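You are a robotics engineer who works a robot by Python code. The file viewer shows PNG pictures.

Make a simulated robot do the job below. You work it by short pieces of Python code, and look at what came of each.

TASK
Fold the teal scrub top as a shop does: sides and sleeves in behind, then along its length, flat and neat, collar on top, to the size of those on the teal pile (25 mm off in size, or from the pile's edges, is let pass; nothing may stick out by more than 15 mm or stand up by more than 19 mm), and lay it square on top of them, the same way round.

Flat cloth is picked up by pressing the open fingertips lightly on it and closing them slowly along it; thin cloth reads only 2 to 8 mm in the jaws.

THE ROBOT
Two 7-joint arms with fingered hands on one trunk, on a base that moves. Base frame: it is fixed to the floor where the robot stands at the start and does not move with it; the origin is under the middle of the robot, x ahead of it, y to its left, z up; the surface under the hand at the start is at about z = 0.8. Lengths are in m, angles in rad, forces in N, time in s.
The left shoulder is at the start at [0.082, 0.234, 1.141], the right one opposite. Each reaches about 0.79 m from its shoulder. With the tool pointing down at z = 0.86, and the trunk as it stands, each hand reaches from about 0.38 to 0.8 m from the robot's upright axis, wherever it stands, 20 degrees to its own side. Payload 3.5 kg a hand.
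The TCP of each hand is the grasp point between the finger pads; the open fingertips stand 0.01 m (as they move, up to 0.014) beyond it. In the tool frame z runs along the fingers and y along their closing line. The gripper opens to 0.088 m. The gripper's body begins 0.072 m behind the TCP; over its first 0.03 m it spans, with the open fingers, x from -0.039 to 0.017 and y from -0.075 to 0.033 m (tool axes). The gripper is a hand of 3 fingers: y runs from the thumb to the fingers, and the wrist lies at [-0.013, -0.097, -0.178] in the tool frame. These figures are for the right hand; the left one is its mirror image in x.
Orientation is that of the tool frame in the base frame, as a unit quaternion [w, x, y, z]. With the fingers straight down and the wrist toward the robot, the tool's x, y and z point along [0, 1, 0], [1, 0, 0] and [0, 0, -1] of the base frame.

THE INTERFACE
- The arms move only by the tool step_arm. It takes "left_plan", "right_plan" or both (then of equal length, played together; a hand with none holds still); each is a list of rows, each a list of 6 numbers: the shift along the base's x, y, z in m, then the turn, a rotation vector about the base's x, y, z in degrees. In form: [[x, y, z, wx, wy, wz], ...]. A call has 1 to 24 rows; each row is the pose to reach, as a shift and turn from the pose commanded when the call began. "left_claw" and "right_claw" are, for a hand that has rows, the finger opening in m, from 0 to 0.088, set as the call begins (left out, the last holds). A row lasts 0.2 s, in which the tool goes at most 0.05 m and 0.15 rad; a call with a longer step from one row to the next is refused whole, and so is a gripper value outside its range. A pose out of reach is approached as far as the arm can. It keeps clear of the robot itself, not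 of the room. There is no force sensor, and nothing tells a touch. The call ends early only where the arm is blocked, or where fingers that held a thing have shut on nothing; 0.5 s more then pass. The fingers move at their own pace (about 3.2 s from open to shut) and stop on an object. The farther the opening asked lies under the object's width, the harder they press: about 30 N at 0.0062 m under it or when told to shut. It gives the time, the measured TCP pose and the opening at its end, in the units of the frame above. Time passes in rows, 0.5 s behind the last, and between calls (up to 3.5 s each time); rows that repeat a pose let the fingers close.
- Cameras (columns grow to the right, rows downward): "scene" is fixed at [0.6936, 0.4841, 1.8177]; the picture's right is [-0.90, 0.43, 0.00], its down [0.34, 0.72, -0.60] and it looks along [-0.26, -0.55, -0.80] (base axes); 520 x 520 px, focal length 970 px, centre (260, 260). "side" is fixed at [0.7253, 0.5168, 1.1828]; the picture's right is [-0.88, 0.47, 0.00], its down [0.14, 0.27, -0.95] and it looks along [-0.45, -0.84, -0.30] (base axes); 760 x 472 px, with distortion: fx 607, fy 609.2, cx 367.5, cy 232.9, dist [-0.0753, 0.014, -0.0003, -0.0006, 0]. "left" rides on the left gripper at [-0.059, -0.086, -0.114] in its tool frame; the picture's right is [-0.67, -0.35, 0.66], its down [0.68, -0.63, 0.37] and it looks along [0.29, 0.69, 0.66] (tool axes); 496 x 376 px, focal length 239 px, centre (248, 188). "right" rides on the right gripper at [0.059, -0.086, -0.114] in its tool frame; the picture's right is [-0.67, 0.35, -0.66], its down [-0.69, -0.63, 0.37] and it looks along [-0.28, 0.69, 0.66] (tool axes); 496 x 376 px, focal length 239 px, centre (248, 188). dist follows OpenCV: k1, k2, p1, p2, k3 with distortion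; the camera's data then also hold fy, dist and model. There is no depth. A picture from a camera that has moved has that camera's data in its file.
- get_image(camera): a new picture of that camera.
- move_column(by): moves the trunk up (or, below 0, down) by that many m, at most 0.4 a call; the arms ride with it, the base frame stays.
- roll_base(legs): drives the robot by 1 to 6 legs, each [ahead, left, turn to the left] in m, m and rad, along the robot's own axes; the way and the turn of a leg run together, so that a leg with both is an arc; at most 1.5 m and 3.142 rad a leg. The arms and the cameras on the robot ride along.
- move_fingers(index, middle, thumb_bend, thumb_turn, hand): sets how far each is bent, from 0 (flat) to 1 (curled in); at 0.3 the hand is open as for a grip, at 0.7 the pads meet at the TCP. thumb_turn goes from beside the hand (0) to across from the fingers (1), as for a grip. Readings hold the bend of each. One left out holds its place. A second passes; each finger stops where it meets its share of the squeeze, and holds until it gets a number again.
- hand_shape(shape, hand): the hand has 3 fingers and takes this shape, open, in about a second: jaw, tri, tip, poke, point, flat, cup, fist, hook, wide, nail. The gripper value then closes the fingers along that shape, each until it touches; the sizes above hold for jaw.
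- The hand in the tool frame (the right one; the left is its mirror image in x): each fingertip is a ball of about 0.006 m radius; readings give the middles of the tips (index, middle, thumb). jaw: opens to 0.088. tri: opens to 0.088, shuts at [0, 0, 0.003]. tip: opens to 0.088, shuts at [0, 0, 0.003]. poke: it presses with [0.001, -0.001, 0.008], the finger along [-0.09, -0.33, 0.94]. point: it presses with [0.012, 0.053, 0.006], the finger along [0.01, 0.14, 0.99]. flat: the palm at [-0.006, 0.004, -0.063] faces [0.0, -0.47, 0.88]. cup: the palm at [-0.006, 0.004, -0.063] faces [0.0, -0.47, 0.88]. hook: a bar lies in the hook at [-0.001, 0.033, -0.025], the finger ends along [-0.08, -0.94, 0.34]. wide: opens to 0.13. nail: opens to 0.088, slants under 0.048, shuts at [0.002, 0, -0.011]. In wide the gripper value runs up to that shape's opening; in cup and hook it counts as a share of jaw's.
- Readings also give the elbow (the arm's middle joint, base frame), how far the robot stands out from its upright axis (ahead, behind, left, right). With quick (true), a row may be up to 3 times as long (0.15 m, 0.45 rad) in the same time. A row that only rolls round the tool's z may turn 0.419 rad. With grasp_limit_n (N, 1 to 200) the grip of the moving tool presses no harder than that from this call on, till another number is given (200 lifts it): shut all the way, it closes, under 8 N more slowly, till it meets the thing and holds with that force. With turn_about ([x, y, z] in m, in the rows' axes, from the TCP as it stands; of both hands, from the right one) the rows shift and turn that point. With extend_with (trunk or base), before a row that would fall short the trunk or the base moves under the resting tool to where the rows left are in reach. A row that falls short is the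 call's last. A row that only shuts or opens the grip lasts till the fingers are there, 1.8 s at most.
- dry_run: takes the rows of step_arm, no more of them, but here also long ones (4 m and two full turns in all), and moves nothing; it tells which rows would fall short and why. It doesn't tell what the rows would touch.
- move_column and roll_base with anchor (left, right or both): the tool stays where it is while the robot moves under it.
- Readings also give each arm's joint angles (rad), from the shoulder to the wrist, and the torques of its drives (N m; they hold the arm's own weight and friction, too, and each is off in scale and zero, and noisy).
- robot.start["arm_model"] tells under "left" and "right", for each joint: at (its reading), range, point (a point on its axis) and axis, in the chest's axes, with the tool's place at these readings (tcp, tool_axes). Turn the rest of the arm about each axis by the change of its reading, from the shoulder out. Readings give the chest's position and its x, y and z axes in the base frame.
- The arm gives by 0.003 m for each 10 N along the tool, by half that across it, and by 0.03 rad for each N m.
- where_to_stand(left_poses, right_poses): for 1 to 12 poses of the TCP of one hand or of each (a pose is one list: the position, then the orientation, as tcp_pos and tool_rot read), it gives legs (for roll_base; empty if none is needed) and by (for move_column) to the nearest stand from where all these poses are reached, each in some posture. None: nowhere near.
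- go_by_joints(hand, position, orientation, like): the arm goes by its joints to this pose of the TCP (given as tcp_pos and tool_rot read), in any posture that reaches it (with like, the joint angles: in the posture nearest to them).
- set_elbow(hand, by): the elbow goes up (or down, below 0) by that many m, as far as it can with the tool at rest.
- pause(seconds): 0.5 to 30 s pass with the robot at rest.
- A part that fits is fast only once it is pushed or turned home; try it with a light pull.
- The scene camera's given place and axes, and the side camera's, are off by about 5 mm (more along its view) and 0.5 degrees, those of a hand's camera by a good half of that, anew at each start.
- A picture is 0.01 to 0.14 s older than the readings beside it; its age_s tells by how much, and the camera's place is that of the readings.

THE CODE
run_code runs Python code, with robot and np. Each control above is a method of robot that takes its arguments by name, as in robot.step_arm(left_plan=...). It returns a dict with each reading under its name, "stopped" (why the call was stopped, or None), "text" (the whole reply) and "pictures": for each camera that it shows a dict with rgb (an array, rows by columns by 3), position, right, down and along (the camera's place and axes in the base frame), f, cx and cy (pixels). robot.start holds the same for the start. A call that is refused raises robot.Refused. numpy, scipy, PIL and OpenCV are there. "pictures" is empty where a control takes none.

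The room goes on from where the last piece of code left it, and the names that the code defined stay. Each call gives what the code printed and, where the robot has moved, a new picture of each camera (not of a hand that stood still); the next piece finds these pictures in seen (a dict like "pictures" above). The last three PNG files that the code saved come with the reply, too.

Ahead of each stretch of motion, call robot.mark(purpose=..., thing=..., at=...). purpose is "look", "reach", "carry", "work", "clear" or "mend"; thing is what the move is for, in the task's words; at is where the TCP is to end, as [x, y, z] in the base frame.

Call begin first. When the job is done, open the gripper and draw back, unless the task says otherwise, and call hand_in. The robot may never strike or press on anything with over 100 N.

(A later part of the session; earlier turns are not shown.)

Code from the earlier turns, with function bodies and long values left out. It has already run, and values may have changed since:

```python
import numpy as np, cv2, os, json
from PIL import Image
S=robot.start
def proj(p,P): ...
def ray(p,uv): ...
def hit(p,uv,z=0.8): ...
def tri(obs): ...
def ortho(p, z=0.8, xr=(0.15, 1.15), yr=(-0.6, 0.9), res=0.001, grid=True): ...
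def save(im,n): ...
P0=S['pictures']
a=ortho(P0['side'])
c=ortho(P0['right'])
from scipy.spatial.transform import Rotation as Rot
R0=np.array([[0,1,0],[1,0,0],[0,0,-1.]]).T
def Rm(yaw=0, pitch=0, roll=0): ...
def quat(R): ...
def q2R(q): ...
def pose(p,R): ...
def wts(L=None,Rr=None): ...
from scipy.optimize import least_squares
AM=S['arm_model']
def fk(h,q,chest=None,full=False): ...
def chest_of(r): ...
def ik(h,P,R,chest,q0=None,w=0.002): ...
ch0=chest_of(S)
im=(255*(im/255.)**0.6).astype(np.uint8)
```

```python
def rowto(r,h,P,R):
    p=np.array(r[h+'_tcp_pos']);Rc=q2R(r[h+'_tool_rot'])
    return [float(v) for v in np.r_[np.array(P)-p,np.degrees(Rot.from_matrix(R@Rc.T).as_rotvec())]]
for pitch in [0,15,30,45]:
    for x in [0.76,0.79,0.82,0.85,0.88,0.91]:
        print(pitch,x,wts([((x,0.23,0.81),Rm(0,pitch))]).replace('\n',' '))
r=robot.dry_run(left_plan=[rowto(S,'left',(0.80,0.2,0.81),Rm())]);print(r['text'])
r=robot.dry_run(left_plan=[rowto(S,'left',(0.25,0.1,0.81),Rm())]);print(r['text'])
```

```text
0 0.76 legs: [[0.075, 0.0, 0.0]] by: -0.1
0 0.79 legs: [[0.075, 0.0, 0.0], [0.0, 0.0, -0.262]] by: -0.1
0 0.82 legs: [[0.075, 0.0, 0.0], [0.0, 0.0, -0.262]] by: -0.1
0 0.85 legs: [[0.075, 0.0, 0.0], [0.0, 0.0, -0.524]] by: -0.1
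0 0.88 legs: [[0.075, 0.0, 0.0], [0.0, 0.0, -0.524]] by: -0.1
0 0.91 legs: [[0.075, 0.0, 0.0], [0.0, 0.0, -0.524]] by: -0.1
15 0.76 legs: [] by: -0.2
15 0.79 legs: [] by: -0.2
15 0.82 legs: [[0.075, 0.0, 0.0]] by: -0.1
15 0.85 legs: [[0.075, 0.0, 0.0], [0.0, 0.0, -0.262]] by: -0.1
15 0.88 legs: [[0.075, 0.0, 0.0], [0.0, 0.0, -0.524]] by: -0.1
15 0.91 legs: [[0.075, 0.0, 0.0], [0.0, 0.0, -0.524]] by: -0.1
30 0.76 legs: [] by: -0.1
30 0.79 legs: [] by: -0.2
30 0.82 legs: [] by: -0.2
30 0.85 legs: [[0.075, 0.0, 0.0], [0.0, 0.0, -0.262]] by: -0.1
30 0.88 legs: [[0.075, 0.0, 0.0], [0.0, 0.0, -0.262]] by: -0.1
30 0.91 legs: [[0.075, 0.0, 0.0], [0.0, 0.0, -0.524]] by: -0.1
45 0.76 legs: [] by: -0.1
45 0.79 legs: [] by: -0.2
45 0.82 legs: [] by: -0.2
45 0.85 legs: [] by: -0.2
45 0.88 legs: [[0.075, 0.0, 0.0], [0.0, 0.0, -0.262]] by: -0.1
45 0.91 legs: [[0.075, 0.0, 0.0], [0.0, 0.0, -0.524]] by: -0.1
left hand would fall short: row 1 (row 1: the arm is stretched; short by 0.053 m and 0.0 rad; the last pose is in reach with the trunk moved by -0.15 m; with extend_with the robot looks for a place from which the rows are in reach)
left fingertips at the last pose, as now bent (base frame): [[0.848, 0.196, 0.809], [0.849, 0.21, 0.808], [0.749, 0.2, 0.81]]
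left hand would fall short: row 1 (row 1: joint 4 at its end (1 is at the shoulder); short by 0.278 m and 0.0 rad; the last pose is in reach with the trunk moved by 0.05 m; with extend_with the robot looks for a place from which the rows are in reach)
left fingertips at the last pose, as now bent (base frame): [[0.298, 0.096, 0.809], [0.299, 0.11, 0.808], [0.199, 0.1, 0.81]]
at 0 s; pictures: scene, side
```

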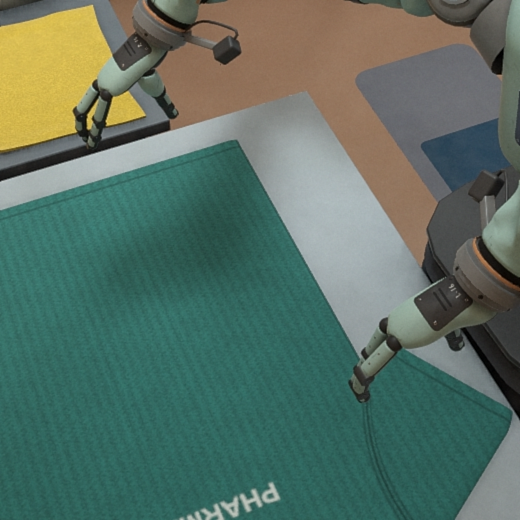

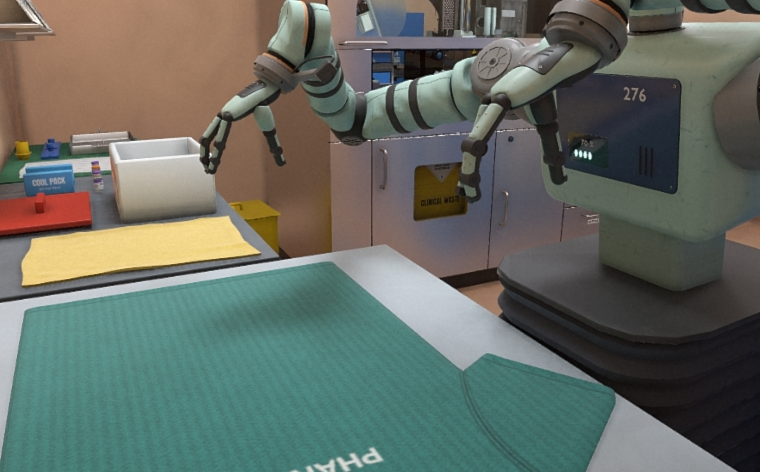

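```python
from scipy.spatial.transform import Slerp
CMD={h:(np.array(S[h+'_tcp_pos']),q2R(S[h+'_tool_rot'])) for h in ['left','right']}
LAST=S
def sync(r):
    global LAST
    LAST=r
    for h in ['left','right']: CMD[h]=(np.array(r[h+'_tcp_pos']),q2R(r[h+'_tool_rot']))
def rows_of(h,path):
    p0,Rc=CMD[h]
    return [[float(v) for v in np.r_[np.array(p)-p0,np.degrees(Rot.from_matrix(R@Rc.T).as_rotvec())]] for p,R in path]
def line(a,b,n,ease=True):
    (p0,Ra),(p1,Rb)=a,b
    sl=Slerp([0,1],Rot.from_matrix([Ra,Rb])); out=[]
    for i in range(1,n+1):
        t=i/n
        if ease: t=0.5*t+0.5*(3*t*t-2*t**3)
        out.append((np.array(p0)*(1-t)+np.array(p1)*t,sl(min(1,t)).as_matrix()))
    return out
def nrows(a,b,v=0.038,w=0.11):
    return max(1,int(np.ceil(max(np.linalg.norm(np.array(a[0])-np.array(b[0]))/v,np.linalg.norm(Rot.from_matrix(a[1]@b[1].T).as_rotvec())/w))))
def brief(r):
    print('stopped:',r['stopped'],'t',r['clock'])
    for h in ['left','right']:
        print(' ',h,np.round(r[h+'_tcp_pos'],4),'w',r[h+'_width'],'q',np.round(r[h+'_joint angles'],2),'elb',r[h+'_elbow'],'tq',r[h+'_joint torques'])
    print('  base',r['robot x, y, heading'],'chest',r['chest position'],r['chest axes'][0],r['trunk travel left (down, up)'],r['stands out'])
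def go(L=None,Rr=None,lc=None,rc=None,dry=False,**kw):
    global LAST
    a={}
    if L: a['left_plan']=rows_of('left',L)
    if Rr: a['right_plan']=rows_of('right',Rr)
    if dry:
        r=robot.dry_run(**a); print(r['text']); return r
    if lc is not None: a['left_claw']=lc
    if rc is not None: a['right_claw']=rc
    r=robot.step_arm(**a,**kw); LAST=r
    for h,pp in (('left',L),('right',Rr)):
        if pp:
            CMD[h]=(np.array(pp[-1][0],float),pp[-1][1])
            if r['stopped'] or np.linalg.norm(np.array(r[h+'_tcp_pos'])-CMD[h][0])>0.01:
                print('!!',h,'off target',np.round(np.array(r[h+'_tcp_pos'])-CMD[h][0],4)); print(r['text'][:600])
                CMD[h]=(np.array(r[h+'_tcp_pos']),q2R(r[h+'_tool_rot']))
    brief(r); return r
def handcam(h,P,R):
    s=-1 if h=='left' else 1
    p=P0[h];Rs=q2R(S[h+'_tool_rot']);Ps=np.array(S[h+'_tcp_pos']);D=R@Rs.T
    return dict(position=np.array(P)+D@(p['position']-Ps),right=D@p['right'],down=D@p['down'],along=D@p['along'],f=p['f'],cx=p['cx'],cy=p['cy'])
pile=np.array([[0.5,0.33,0.84],[0.5,0.64,0.84],[0.87,0.64,0.84],[0.87,0.33,0.84]])
ims=[]
for P,R in [((0.48,0.50,1.12),Rm(20)),((0.50,0.46,1.12),Rm(35)),((0.52,0.50,1.14),Rm(30,-10)),((0.45,0.40,1.12),Rm(45))]:
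    c=handcam('left',P,R);im=P0['left']['rgb'].copy()
    cv2.polylines(im,[proj(c,pile)[0].astype(np.int32)],True,(255,0,0),2);ims.append(im)
    print(ik('left',np.array(P),R,ch0), np.round(fk('left',ik('left',np.array(P),R,ch0)[0],ch0,True)[2][3],2))
save(np.vstack([np.hstack(ims[:2]),np.hstack(ims[2:])]),'plan.png')
```

```text
(array([ 1.53973496,  1.92723468, -1.13045558,  1.74960881,  1.97253492,
       -1.44493785,  1.04042833]), np.float64(3.845789724412191e-05), np.float64(0.019035703836743276)) [0.11 0.52 1.24]
(array([ 1.48015023,  1.76043851, -0.97089302,  1.79822559,  1.89647533,
       -1.77673134,  1.59300453]), np.float64(2.755759629825707e-05), np.float64(0.011711425450803026)) [0.15 0.52 1.22]
(array([ 1.45535059,  1.59180259, -0.81227793,  1.38103247,  2.06791929,
       -2.00203363,  1.31711773]), np.float64(3.580083451304531e-05), np.float64(0.01108899100391169)) [0.2  0.5  1.21]
(array([ 1.58246913,  1.76666872, -0.98900975,  2.0756521 ,  2.08119981,
       -2.11166725,  2.15948285]), np.float64(1.343577889513308e-05), np.float64(0.004765365733342168)) [0.15 0.51 1.23]
at 0 s; pictures: plan.png
```

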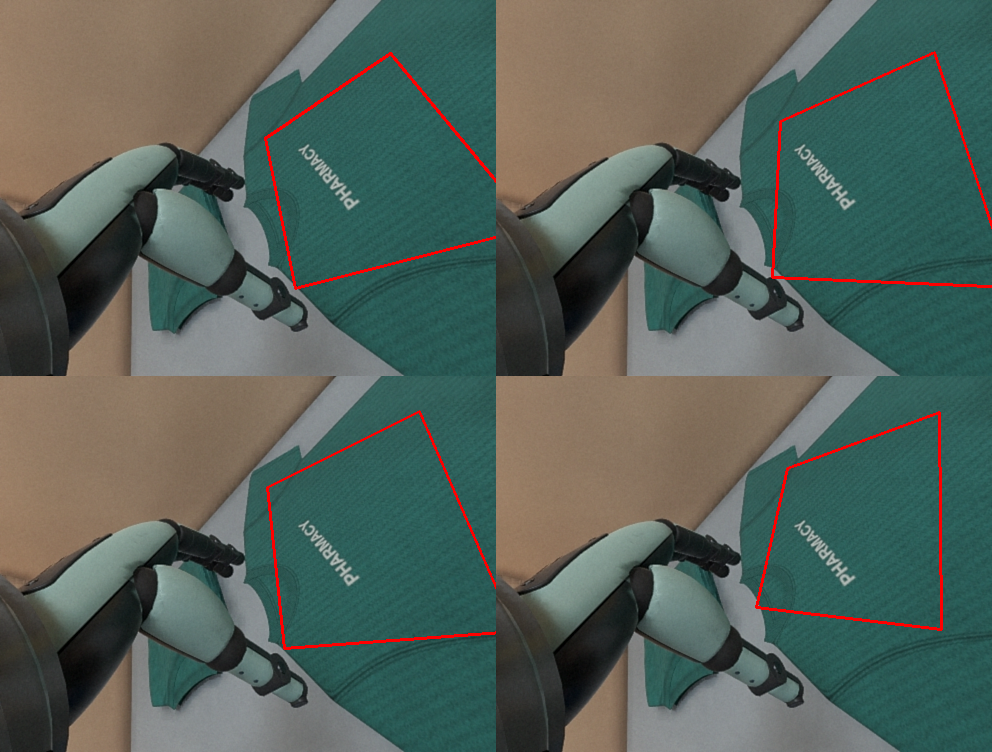

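```python
T=(np.array([0.46,0.41,1.13]),Rm(40))
robot.mark(purpose='look',thing='teal pile',at=T[0].tolist())
r=go(L=line(CMD['left'],T,nrows(CMD['left'],T)))
P1=robot.get_image(camera='left')['pictures']['left']
Image.fromarray(P1['rgb']).resize((496*3,376*3),Image.LANCZOS).save('c1.png')
save(ortho(P1,z=0.83,xr=(0.3,1.1),yr=(0.0,0.9),res=0.0008),'c2.png')
```

```text
stopped: None t 2.1
  left [0.4601 0.4109 1.1293] w 0.0878 q [ 1.46  1.78 -0.84  2.02  2.06 -2.06  1.98] elb [0.149, 0.515, 1.227] tq [6.53, 3.64, 5.12, -1.92, -0.18, -0.13, 0.03]
  right [ 0.4864 -0.299   1.0171] w 0.0878 q [ 0.76  1.15 -0.11  2.15  1.76 -2.1   1.48] elb [0.221, -0.49, 1.044] tq [7.92, 8.17, 5.87, 0.85, -0.3, 0.07, -0.06]
  base [-0.0, 0.0023, -0.002] chest [0.0227, 0.0004, 1.1274] [0.986, 0.0, -0.1667] [-0.206, 0.248] [0.55, 0.23, 0.59, 0.57]
at 2 s; pictures: scene, left, side, c1.png, c2.png
```

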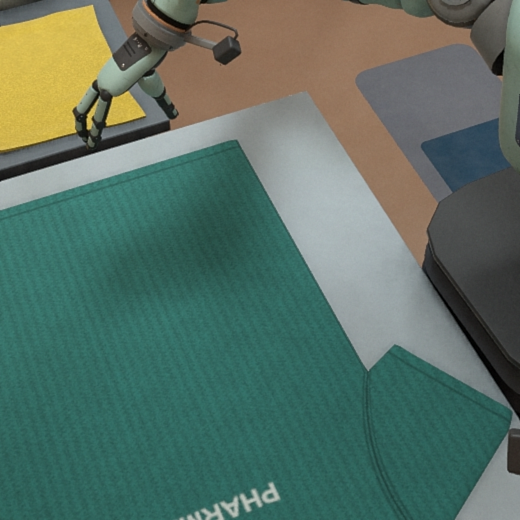

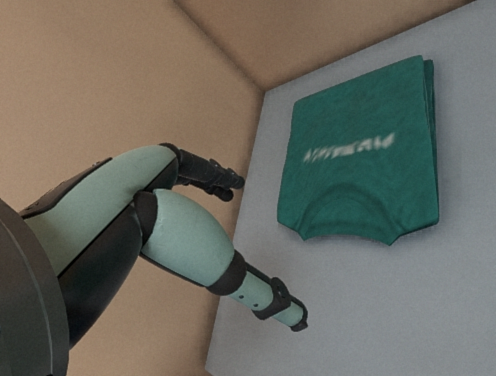

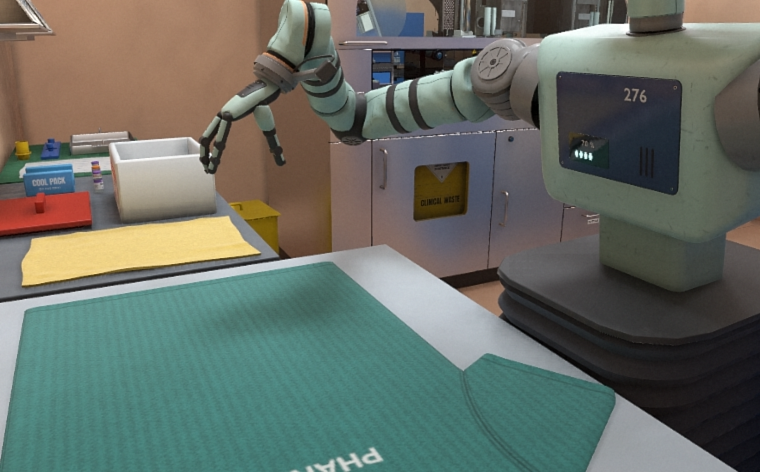

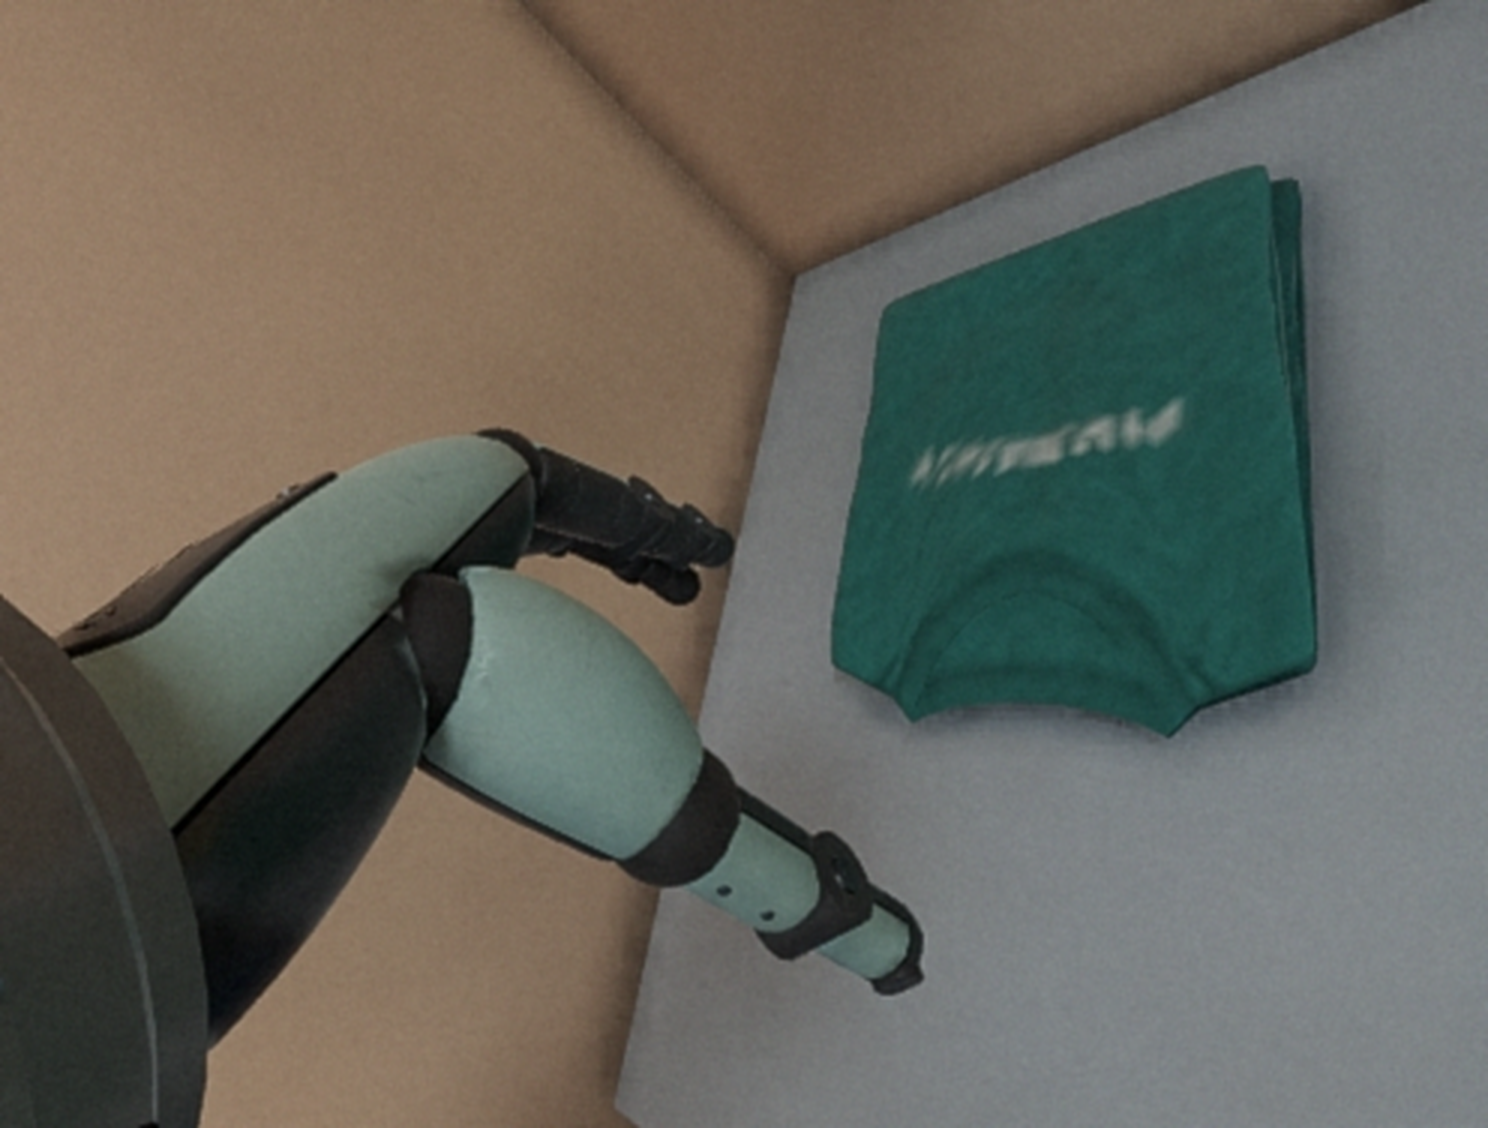

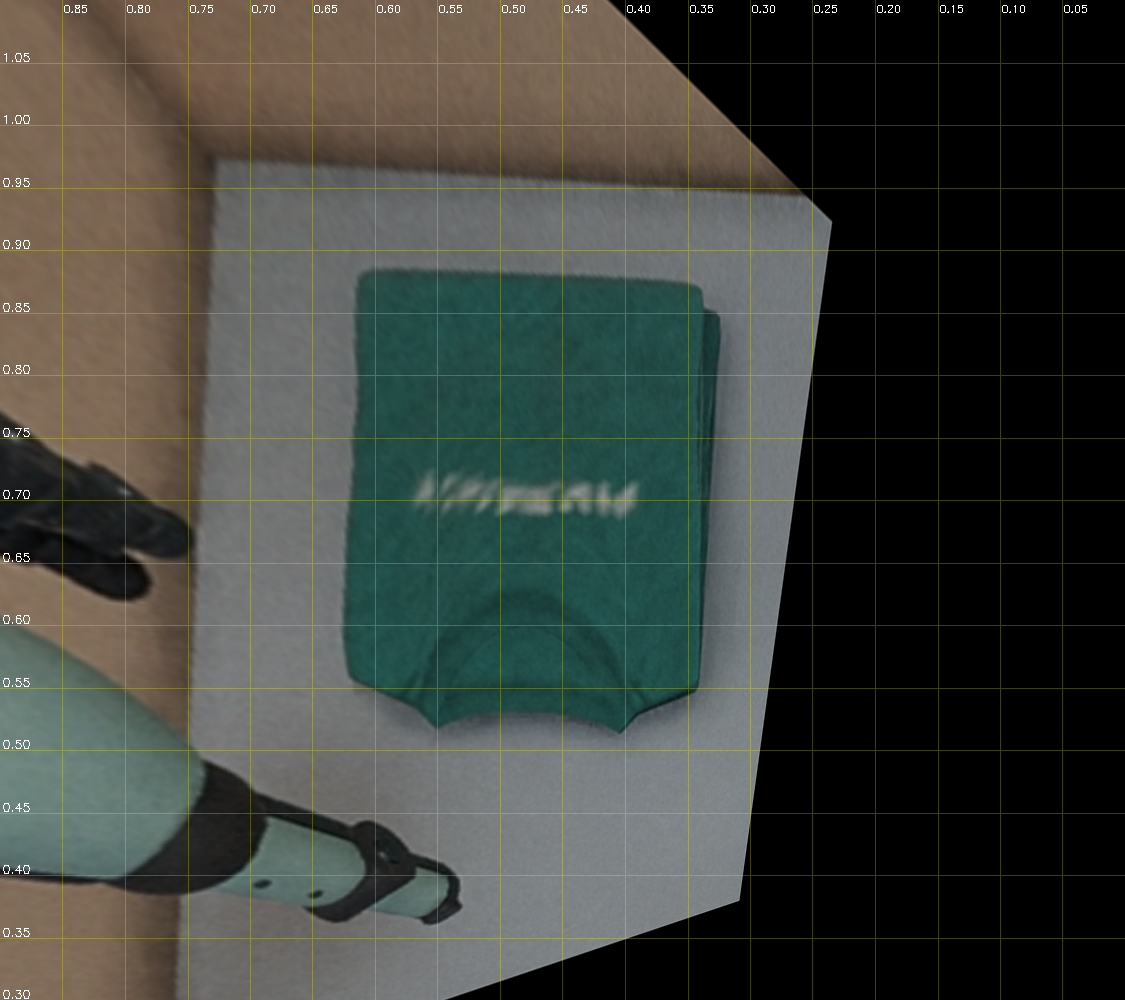

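```python
import time; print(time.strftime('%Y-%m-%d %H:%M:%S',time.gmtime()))
def avg(cam,n=6):
    ps=[robot.get_image(camera=cam)['pictures'][cam] for _ in range(n)]
    p=dict(ps[-1]); p['rgb']=np.mean([q['rgb'].astype(float) for q in ps],0).round().astype(np.uint8); return p
P1=avg('left')
def enh(im,lo=1,hi=99):
    g=im.astype(float); a,b=np.percentile(g[...,1],[lo,hi]); return np.clip((g-a*0.6)/(b-a*0.6)*255,0,255).astype(np.uint8)
a=ortho(P1,z=0.83,xr=(0.48,0.78),yr=(0.32,0.66),res=0.0005,grid=False)
b=ortho(P0['left'],z=0.80,xr=(0.42,0.76),yr=(0.01,0.31),res=0.0005,grid=False)
b=np.rot90(b)
save(np.hstack([enh(a,1,80),enh(b[:a.shape[0]],1,80)]),'c1.png')
A=P0['left']['rgb'][170:350,130:260];B=P1['rgb'][40:260,260:450]
Image.fromarray(enh(A)).resize((130*6,180*6),Image.BICUBIC).save('c2.png')
Image.fromarray(enh(B)).resize((190*5,220*5),Image.BICUBIC).save('c3.png')
```

```text
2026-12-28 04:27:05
Traceback (most recent call last):
  File "code8", line 12, in <module>
    save(np.hstack([enh(a,1,80),enh(b[:a.shape[0]],1,80)]),'c1.png')
         ~~~~~~~~~^^^^^^^^^^^^^^^^^^^^^^^^^^^^^^^^^^^^^^^^
ValueError: all the input array dimensions except for the concatenation axis must match exactly, but along dimension 0, the array at index 0 has size 601 and the array at index 1 has size 600
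at 2 s; pictures: none, as the robot has not moved
```

```python
save(np.hstack([enh(a[:600],1,80),enh(b[:600],1,80)]),'c1.png')
A=P0['left']['rgb'][170:350,130:260];B=P1['rgb'][40:260,260:450]
Image.fromarray(enh(A)).resize((130*6,180*6),Image.BICUBIC).save('c2.png')
Image.fromarray(enh(B)).resize((190*5,220*5),Image.BICUBIC).save('c3.png')
```

```text
at 2 s; pictures: c1.png, c2.png, c3.png
```

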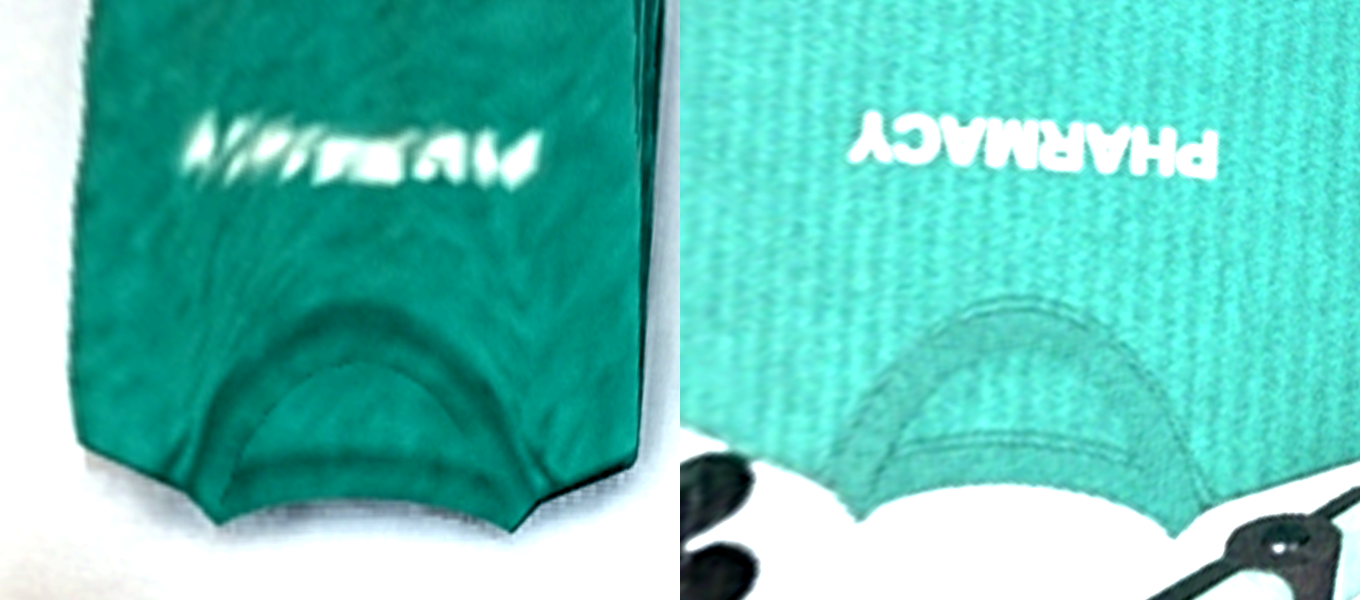

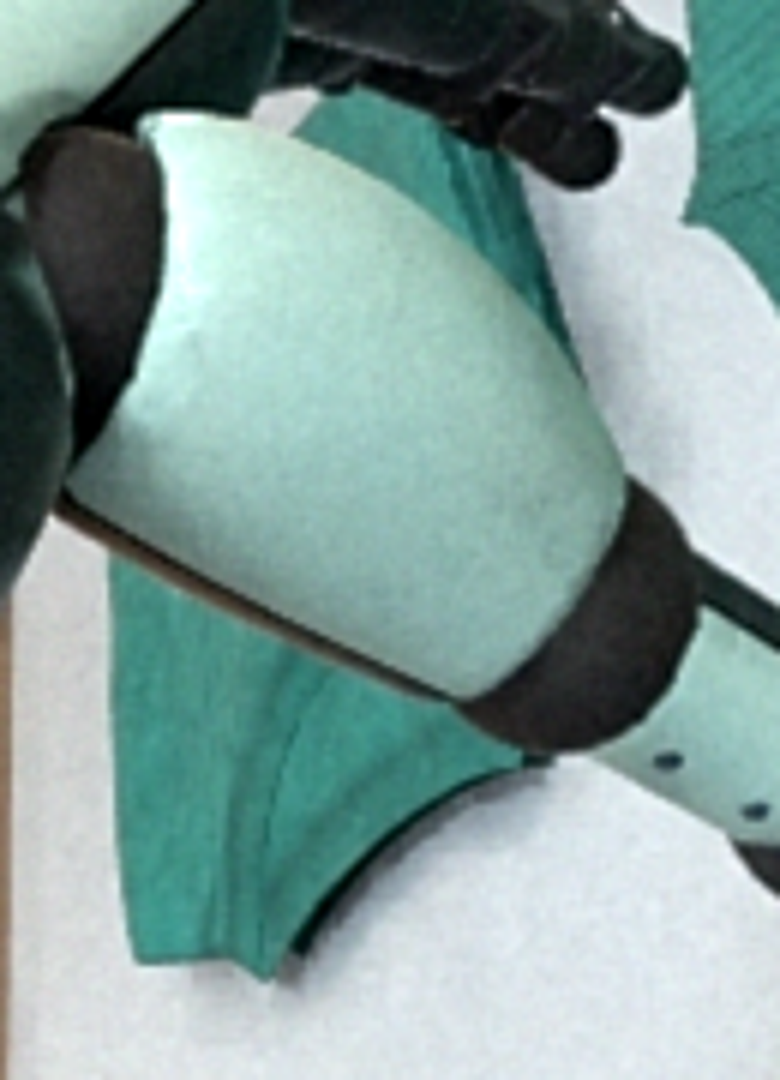

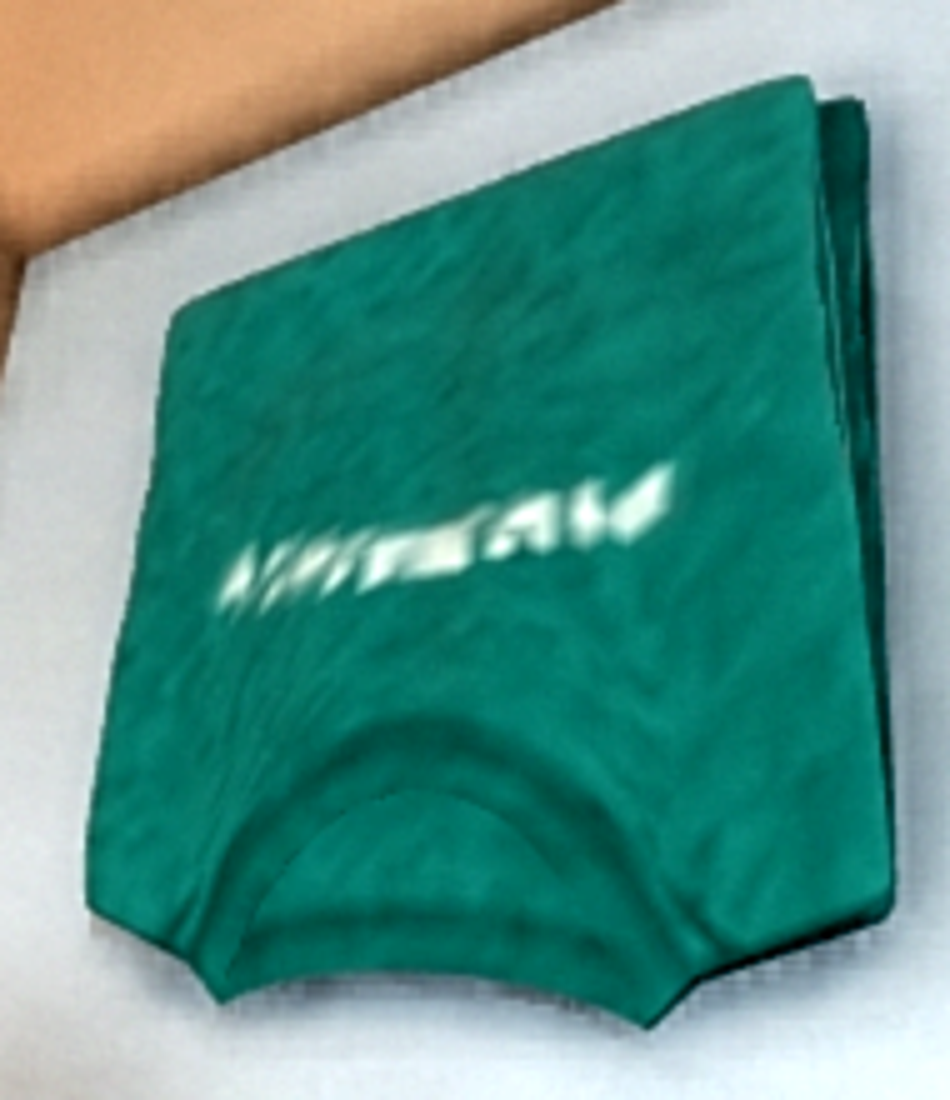

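```python
print('Ltip',tri([(P0['left'],(175-.5,333.3-.5)),(P1,(304.4-.5,240.6-.5))]))
print('Lsh',tri([(P0['left'],(152.2-.5,330.3-.5)),(P1,(277.4-.5,221-.5))]))
for z in [0.83,0.84,0.85]:
    pts={k:hit(P1,(260+u/5-.5,40+v/5-.5),z)[:2] for k,(u,v) in dict(Lt=(222,1003),Rt=(648,1030),Ls=(87,905),Rs=(888,908),Lf=(175,310),Rf=(812,72),Lm=(125,600),Rm=(862,550)).items()}
    print(z,{k:np.round(v,3).tolist() for k,v in pts.items()})
    print(' tips',np.linalg.norm(pts['Lt']-pts['Rt']),'w',np.linalg.norm(pts['Ls']-pts['Rs']),np.linalg.norm(pts['Lf']-pts['Rf']),'len',np.linalg.norm((pts['Lt']+pts['Rt']-pts['Lf']-pts['Rf'])/2))
# table lines from both views
print('table corner',hit(P1,(795/3-.5,275/3-.5),0.8),hit(P1,(615/3-.5,1105/3-.5),0.8),hit(P1,(1425/3,0),0.8))
print([np.round(hit(P0['left'],uv,0.8),3) for uv in [(131,375),(131,275),(335,0),(200,152)]])
# flat collar
for uv in [(245.5,207),(269,265.5),(333,323)]: print(np.round(hit(P0['left'],uv,0.802),3))
P1s=avg('scene');P1d=avg('side');P1r=avg('right')
save(ortho(P1s,z=0.802,xr=(0.1,0.9),yr=(-0.55,0.35),res=0.0008),'c1.png')
```

```text
Ltip (array([0.52018487, 0.55140617, 0.82695171]), [np.float64(0.0018282172919862204), np.float64(0.001828217291986222)])
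Lsh (array([0.55632378, 0.60946358, 0.84399336]), [np.float64(0.0016129479928954267), np.float64(0.0016129479928954158)])
0.83 {'Lt': [0.518, 0.551], 'Rt': [0.514, 0.404], 'Ls': [0.559, 0.621], 'Rs': [0.55, 0.343], 'Lf': [0.883, 0.612], 'Rf': [0.87, 0.338], 'Lm': [0.711, 0.621], 'Rm': [0.666, 0.34]}
 tips 0.14621947308906208 w 0.27773503483920653 0.27480845722984726 len 0.36038425477846664
0.84 {'Lt': [0.516, 0.545], 'Rt': [0.512, 0.402], 'Ls': [0.556, 0.613], 'Rs': [0.547, 0.342], 'Lf': [0.872, 0.605], 'Rf': [0.859, 0.337], 'Lm': [0.704, 0.614], 'Rm': [0.66, 0.339]}
 tips 0.14269356344138745 w 0.27103778297426295 0.2681817763224479 len 0.35169401473075823
0.85 {'Lt': [0.514, 0.539], 'Rt': [0.51, 0.4], 'Ls': [0.553, 0.606], 'Rs': [0.545, 0.342], 'Lf': [0.861, 0.598], 'Rf': [0.849, 0.336], 'Lm': [0.698, 0.606], 'Rm': [0.654, 0.338]}
 tips 0.13916765379371296 w 0.2643405311093195 0.2615550954150487 len 0.3430037746830498
table corner [1.01502748 0.76034834 0.8       ] [0.22687563 0.79422769 0.8       ] [0.98065445 0.2528493  0.8       ]
[array([0.531, 0.782, 0.8  ]), array([0.822, 0.778, 0.8  ]), array([ 0.965, -0.243,  0.8  ]), array([1.   , 0.328, 0.8  ])]
[0.663 0.266 0.802]
[0.509 0.278 0.802]
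[0.373 0.224 0.802]
at 2 s; pictures: c1.png
```

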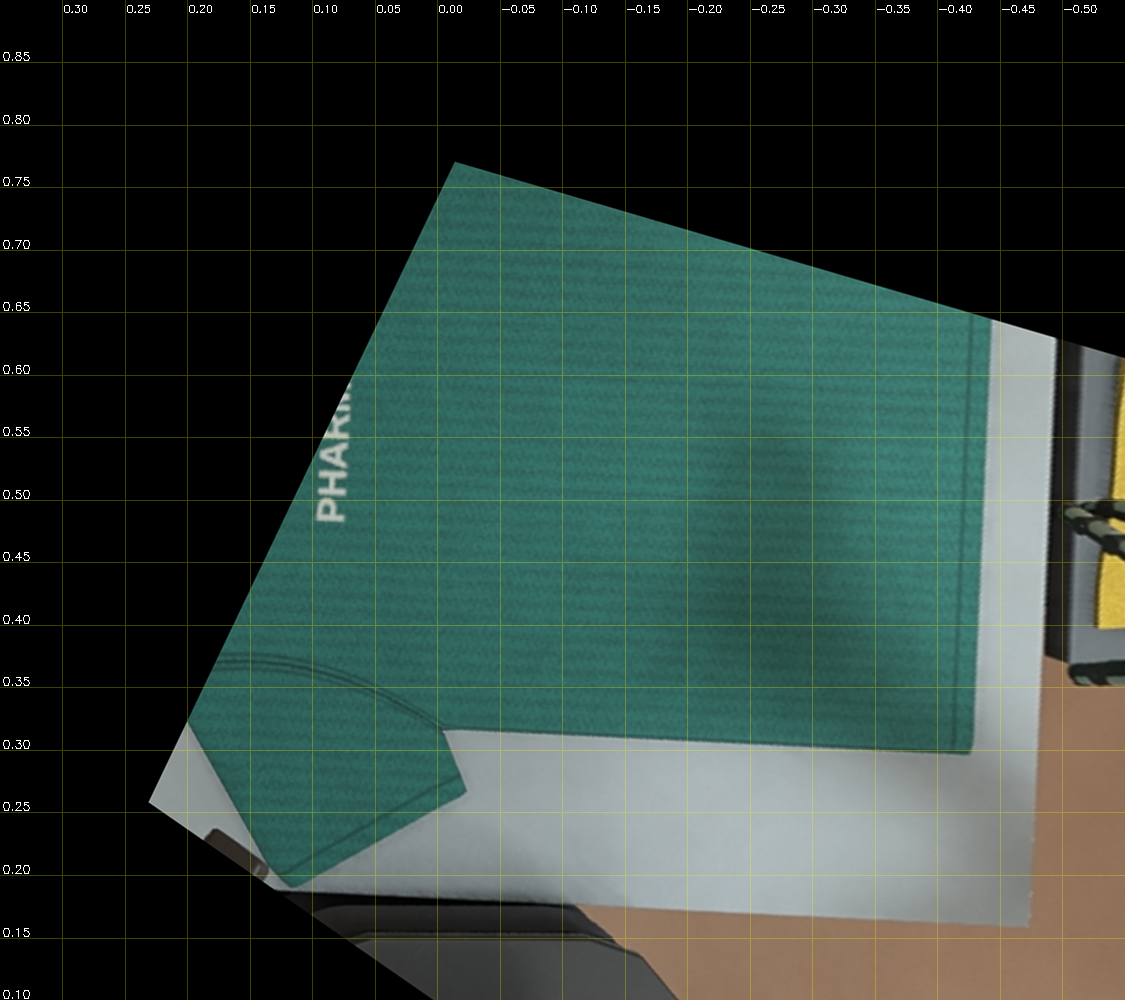

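```python
Image.fromarray(P1d['rgb'][0:160,0:200]).resize((1000,800),Image.BICUBIC).save('c1.png')
print('side cam in left pic',proj(P1,P1d['position']))
def chest_at(bx,by,hd,dz=0,dx=0):
    Rz=Rot.from_euler('z',hd).as_matrix()
    return (np.array([bx,by,0])+Rz@(ch0[0]+np.array([dx,0,dz])),Rz@ch0[1])
ch=chest_at(-0.015,-0.105,-0.042)
for h,y in [('left',0.205),('right',-0.42)]:
    q=np.array(LAST[h+'_joint angles']) if h=='right' else np.array(AM[h]['at'])
    dx=0.026 if h=='left' else 0
    for x,z,pt in [(0.6,0.95,0),(0.688,0.81,0),(0.688,1.0,20),(0.70,1.2,45),(0.72,1.36,60),(0.745,1.34,65),(0.76,1.34,65),(0.6,1.15,50),(0.45,1.0,40),(0.36,0.9,35),(0.28,0.825,30),(0.28,0.825,0)]:
        q,e,ea=ik(h,np.array([x+dx,y,z]),Rm(-2.4,pt),ch,q)
        print(h,x,z,pt,np.round(q,2),round(e,4),round(ea,1),np.round(fk(h,q,ch,True)[2][3],2))
```

```text
side cam in left pic (array([193.35777487,  -2.54319994]), np.float64(0.27961541999999995))
left 0.6 0.95 0 [ 1.21  1.23 -0.93  1.52  1.5  -1.26  0.97] 0.0 0.0 [0.27 0.35 1.12]
left 0.688 0.81 0 [ 1.22  0.76 -0.98  0.71  1.41 -0.88  0.45] 0.0001 0.0 [0.34 0.25 1.05]
left 0.688 1.0 20 [ 1.22  1.1  -0.81  1.33  1.16 -0.96  0.86] 0.0 0.0 [0.3  0.33 1.1 ]
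left 0.7 1.2 45 [ 1.34  1.18 -0.65  1.41  0.94 -0.87  0.93] 0.0 0.0 [0.29 0.34 1.14]
left 0.72 1.36 60 [ 1.64  1.08 -0.65  1.11  0.9  -0.72  0.72] 0.0 0.0 [0.32 0.29 1.2 ]
left 0.745 1.34 65 [ 1.58  1.01 -0.61  1.04  0.7  -0.54  0.74] 0.0 0.0 [0.33 0.28 1.18]
left 0.76 1.34 65 [ 1.63  0.97 -0.65  0.93  0.73 -0.47  0.66] 0.0 0.0 [0.34 0.27 1.19]
left 0.6 1.15 50 [ 0.81  1.3  -0.28  1.95  0.68 -0.97  1.25] 0.0 0.0 [0.22 0.39 1.09]
left 0.45 1.0 40 [ 0.02  1.17  0.11  2.44  0.52 -1.08  1.31] 0.0 0.0 [0.08 0.41 1.01]
left 0.36 0.9 35 [-0.42  1.16  0.02  2.49 -0.05 -0.8   1.55] 0.0095 1.9 [-0.01  0.41  1.02]
left 0.28 0.825 30 [-0.7   0.85 -0.04  2.49 -0.29 -0.59  1.31] 0.0027 0.6 [-0.12  0.35  0.99]
left 0.28 0.825 0 [-0.39  1.36 -0.    2.49  0.84 -1.1   1.3 ] 0.0132 2.8 [0.02 0.43 1.07]
right 0.6 0.95 0 [ 0.97  0.84 -0.33  1.55  1.3  -1.76  1.03] 0.0 0.0 [ 0.26 -0.53  1.01]
right 0.688 0.81 0 [ 1.11  0.58 -0.51  0.81  1.01 -1.12  0.56] 0.0001 0.0 [ 0.3  -0.45  1.  ]
right 0.688 1.0 20 [ 1.07  0.78 -0.36  1.38  0.94 -1.3   0.83] 0.0 0.0 [ 0.28 -0.51  1.03]
right 0.7 1.2 45 [ 1.24  0.84 -0.26  1.47  0.78 -1.18  0.82] 0.0 0.0 [ 0.3  -0.51  1.08]
right 0.72 1.36 60 [ 1.56  0.82 -0.28  1.18  0.69 -0.96  0.67] 0.0 0.0 [ 0.32 -0.48  1.16]
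right 0.745 1.34 65 [ 1.51  0.77 -0.29  1.12  0.52 -0.74  0.67] 0.0 0.0 [ 0.33 -0.47  1.14]
right 0.76 1.34 65 [ 1.56  0.75 -0.31  1.01  0.51 -0.67  0.63] 0.0 0.0 [ 0.33 -0.46  1.15]
right 0.6 1.15 50 [ 0.83  0.87 -0.07  2.    0.68 -1.29  0.99] 0.0 0.0 [ 0.23 -0.55  1.  ]
right 0.45 1.0 40 [ 0.17  0.81  0.09  2.49  0.61 -1.33  1.05] 0.0 0.0 [ 0.07 -0.57  0.92]
right 0.36 0.9 35 [-0.34  0.85  0.01  2.49  0.13 -0.79  1.11] 0.0189 3.4 [-0.07 -0.57  0.94]
right 0.28 0.825 30 [-0.67  0.58 -0.02  2.49 -0.02 -0.52  0.82] 0.0079 1.7 [-0.17 -0.49  0.95]
right 0.28 0.825 0 [-0.28  1.07 -0.    2.49  0.97 -1.35  1.14] 0.0208 4.1 [-0.04 -0.61  0.99]
at 2 s; pictures: c1.png
```

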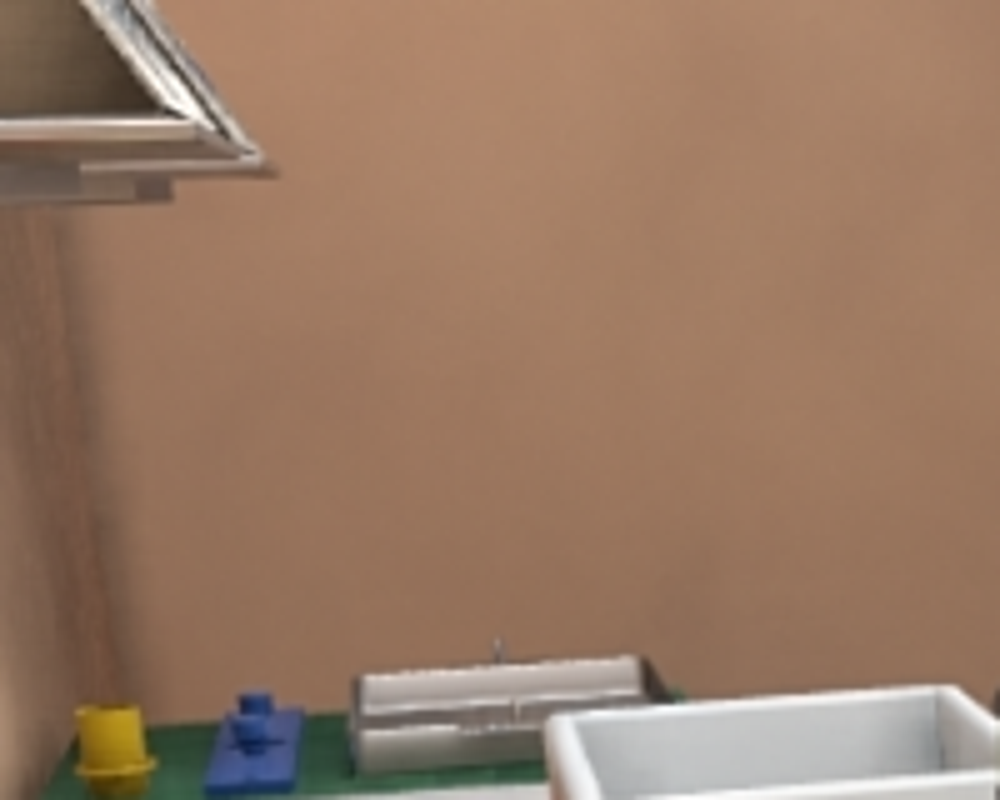

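```python
TH=np.radians(-2.4); U=np.array([-np.sin(TH),np.cos(TH),0]); V=np.array([np.cos(TH),np.sin(TH),0])
HEM=np.array([0.5475,-0.438,0])
def sp(u,v,z): return HEM+u*U+v*V+np.array([0,0,z])
gL=sp(0.65,0.14,0.81); gR=sp(0.025,0.14,0.81); print(gL,gR)
robot.mark(purpose='reach',thing='teal scrub top, far fold line',at=gL.tolist())
r=robot.roll_base(legs=[[-0.018,-0.105,-0.04]]); sync(r); brief(r)
TL=(gL+[-0.01,0,0.075],Rm(-2.4)); TR=(gR+[-0.01,0,0.075],Rm(-2.4))
n=max(nrows(CMD['left'],TL),nrows(CMD['right'],TR))
L=line(CMD['left'],TL,n);Rr=line(CMD['right'],TR,n)
go(L+[(gL,Rm(-2.4))],Rr+[(gR,Rm(-2.4))],dry=True)
r=go(L,Rr,lc=0.07,rc=0.07)
```

```text
[0.71459637 0.20556725 0.81      ] [ 0.68842409 -0.41888452  0.81      ]
stopped: None t 3.9
  left [0.4549 0.2895 1.13  ] w 0.0878 q [ 1.47  1.78 -0.84  2.02  2.06 -2.06  1.98] elb [0.148, 0.406, 1.227] tq [6.01, 3.82, 5.13, -1.87, -0.06, -0.08, 0.04]
  right [ 0.4549 -0.4209  1.0168] w 0.0878 q [ 0.75  1.15 -0.11  2.15  1.75 -2.1   1.48] elb [0.183, -0.601, 1.044] tq [8.54, 7.82, 5.55, 0.38, -0.18, -0.02, -0.05]
  base [-0.0228, -0.1027, -0.037] chest [0.0025, -0.1045, 1.1274] [0.9854, -0.0364, -0.1666] [-0.205, 0.249] [0.55, 0.24, 0.59, 0.57]
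every row is in reach
left fingertips at the last pose, as now bent (base frame): [[0.762, 0.199, 0.809], [0.764, 0.213, 0.808], [0.663, 0.208, 0.81]]
right fingertips at the last pose, as now bent (base frame): [[0.736, -0.416, 0.81], [0.737, -0.43, 0.809], [0.637, -0.416, 0.811]]
stopped: None t 7.2
  left [0.7034 0.2053 0.8855] w 0.0706 q [ 1.24  0.89 -0.86  0.97  1.4  -1.13  0.64] elb [0.322, 0.283, 1.0699] tq [13.54, 5.37, 4.47, 1.3, 0.06, 0.15, 0.02]
  right [ 0.6777 -0.4186  0.8868] w 0.0684 q [ 1.1   0.63 -0.34  1.05  1.04 -1.44  0.69] elb [0.298, -0.468, 1.011] tq [14.34, 6.65, 4.44, 3.67, -0.07, 0.26, -0.09]
  base [-0.0227, -0.1024, -0.037] chest [0.0042, -0.1038, 1.1276] [0.9851, -0.0364, -0.1679] [-0.205, 0.249] [0.77, 0.24, 0.47, 0.42]
at 7 s; pictures: scene, right, left, side
```

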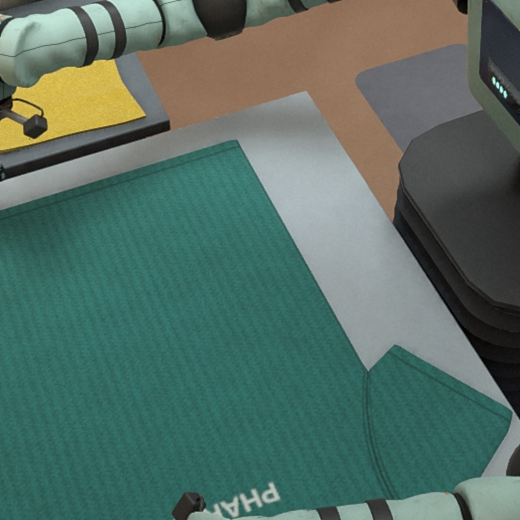

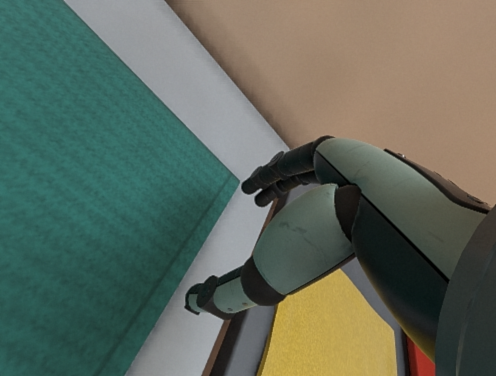

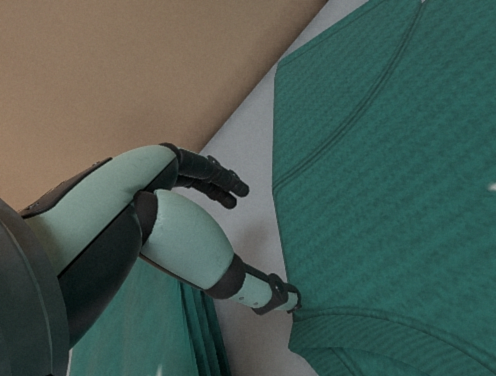

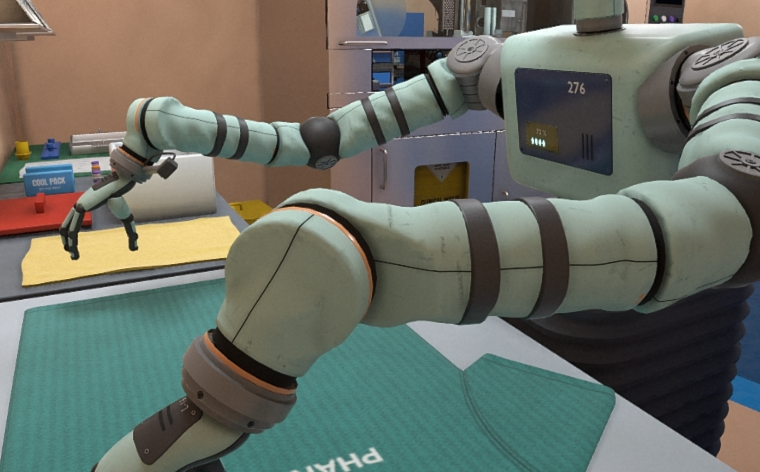

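```python
P2={c:avg(c,3) for c in ['left','right','side','scene']}
def mark_o(im,P,xr,yr,res,col=(255,0,0)):
    cv2.drawMarker(im,(int((yr[1]-P[1])/res),int((xr[1]-P[0])/res)),col,cv2.MARKER_CROSS,14,1)
xr=(0.5,1.02);yr=(-0.05,0.45);a=ortho(P2['left'],0.802,xr,yr,0.0007);mark_o(a,gL,xr,yr,0.0007)
yr=(-0.6,-0.1);b=ortho(P2['right'],0.802,xr,yr,0.0007);mark_o(b,gR,xr,yr,0.0007)
save(np.hstack([a,b]),'c1.png')
print('far hem corner',tri([(P2['right'],(239.5,180.5)),(P2['side'],(25,309))]),hit(P2['right'],(239.5,180.5),0.802))
print('far collar tip',tri([(P2['left'],(288.5,348)),(P0['left'],(245,207))]),hit(P2['left'],(288.5,348),0.802))
print('far shoulder seam',tri([(P2['left'],(273,191)),(P0['left'],(245.5,154))]),hit(P2['left'],(273,191),0.802))
```

```text
far hem corner (array([ 0.79753551, -0.43608754,  0.80602855]), [np.float64(0.0015110790240642604), np.float64(0.0015110790240642085)]) [ 0.79957463 -0.43690222  0.802     ]
far collar tip (array([0.66167411, 0.26742746, 0.80527657]), [np.float64(0.001558881352209917), np.float64(0.0015588813522098579)]) [0.66284672 0.2712526  0.802     ]
far shoulder seam (array([0.77991544, 0.19411614, 0.81787539]), [np.float64(0.004161034933938301), np.float64(0.004161034933938281)]) [0.79426153 0.20260933 0.802     ]
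at 7 s; pictures: c1.png
```

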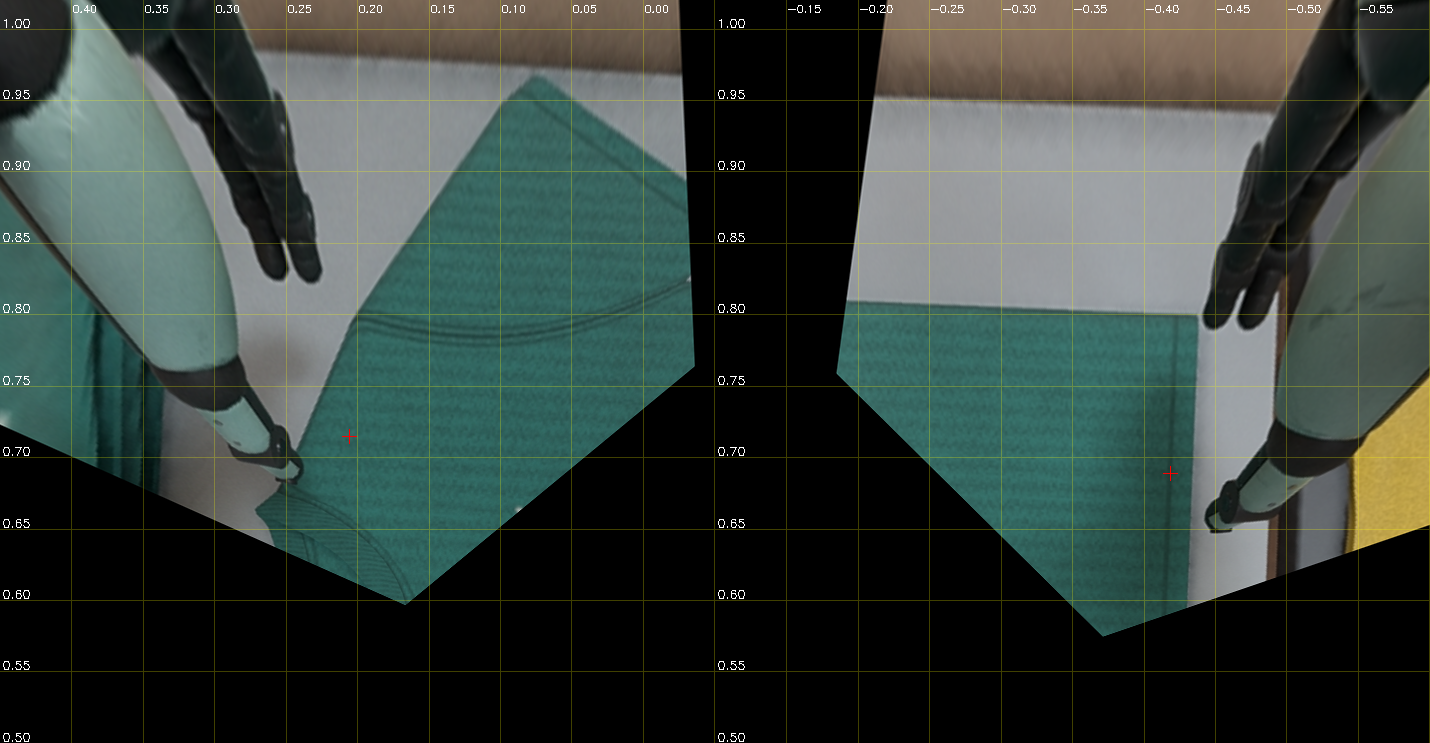

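```python
gL=np.array([0.718,0.203,0.811]); gR=np.array([0.690,-0.410,0.811])
robot.mark(purpose='reach',thing='teal scrub top, far fold line',at=gL.tolist())
RG=Rm(-2.4)
def down(h,g,R,n=4):
    a=line(CMD[h],(g+[0,0,0.012],R),n)
    return a+[(g+[0,0,0.005],R),(g,R)]
r=go(down('left',gL,RG),down('right',gR,RG))
for h in ['left','right']: print(r[h+'_fingertips'],r[h+'_bend'],np.round(np.degrees(Rot.from_matrix(q2R(r[h+'_tool_rot'])@RG.T).as_rotvec()),2))
```

```text
stopped: None t 8.8
  left [0.7177 0.2032 0.8123] w 0.0706 q [ 1.22  0.71 -0.85  0.67  1.34 -0.93  0.42] elb [0.334, 0.241, 1.041] tq [13.07, 4.42, 2.83, 0.8, 0.15, 0.04, -0.03]
  right [ 0.6895 -0.4098  0.8121] w 0.0684 q [ 1.09  0.53 -0.39  0.83  0.92 -1.18  0.56] elb [0.302, -0.442, 0.996] tq [14.61, 5.9, 3.6, 3.38, -0.1, 0.23, -0.09]
  base [-0.0227, -0.1024, -0.037] chest [0.0039, -0.104, 1.1276] [0.9852, -0.0363, -0.1675] [-0.205, 0.249] [0.79, 0.24, 0.43, 0.4]
[[-0.005, 0.0416, 0.0024], [0.0087, 0.041, 0.0032], [-0.0004, -0.0407, 0.003]] [0.39, 0.38, 0.37, 0.98] [-0.   -0.16 -0.03]
[[0.0044, 0.0405, 0.0028], [-0.0093, 0.0408, 0.0039], [-0.0003, -0.0408, 0.0023]] [0.38, 0.38, 0.4, 0.98] [-0.16  0.   -0.19]
at 9 s; pictures: scene, right, left, side
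```

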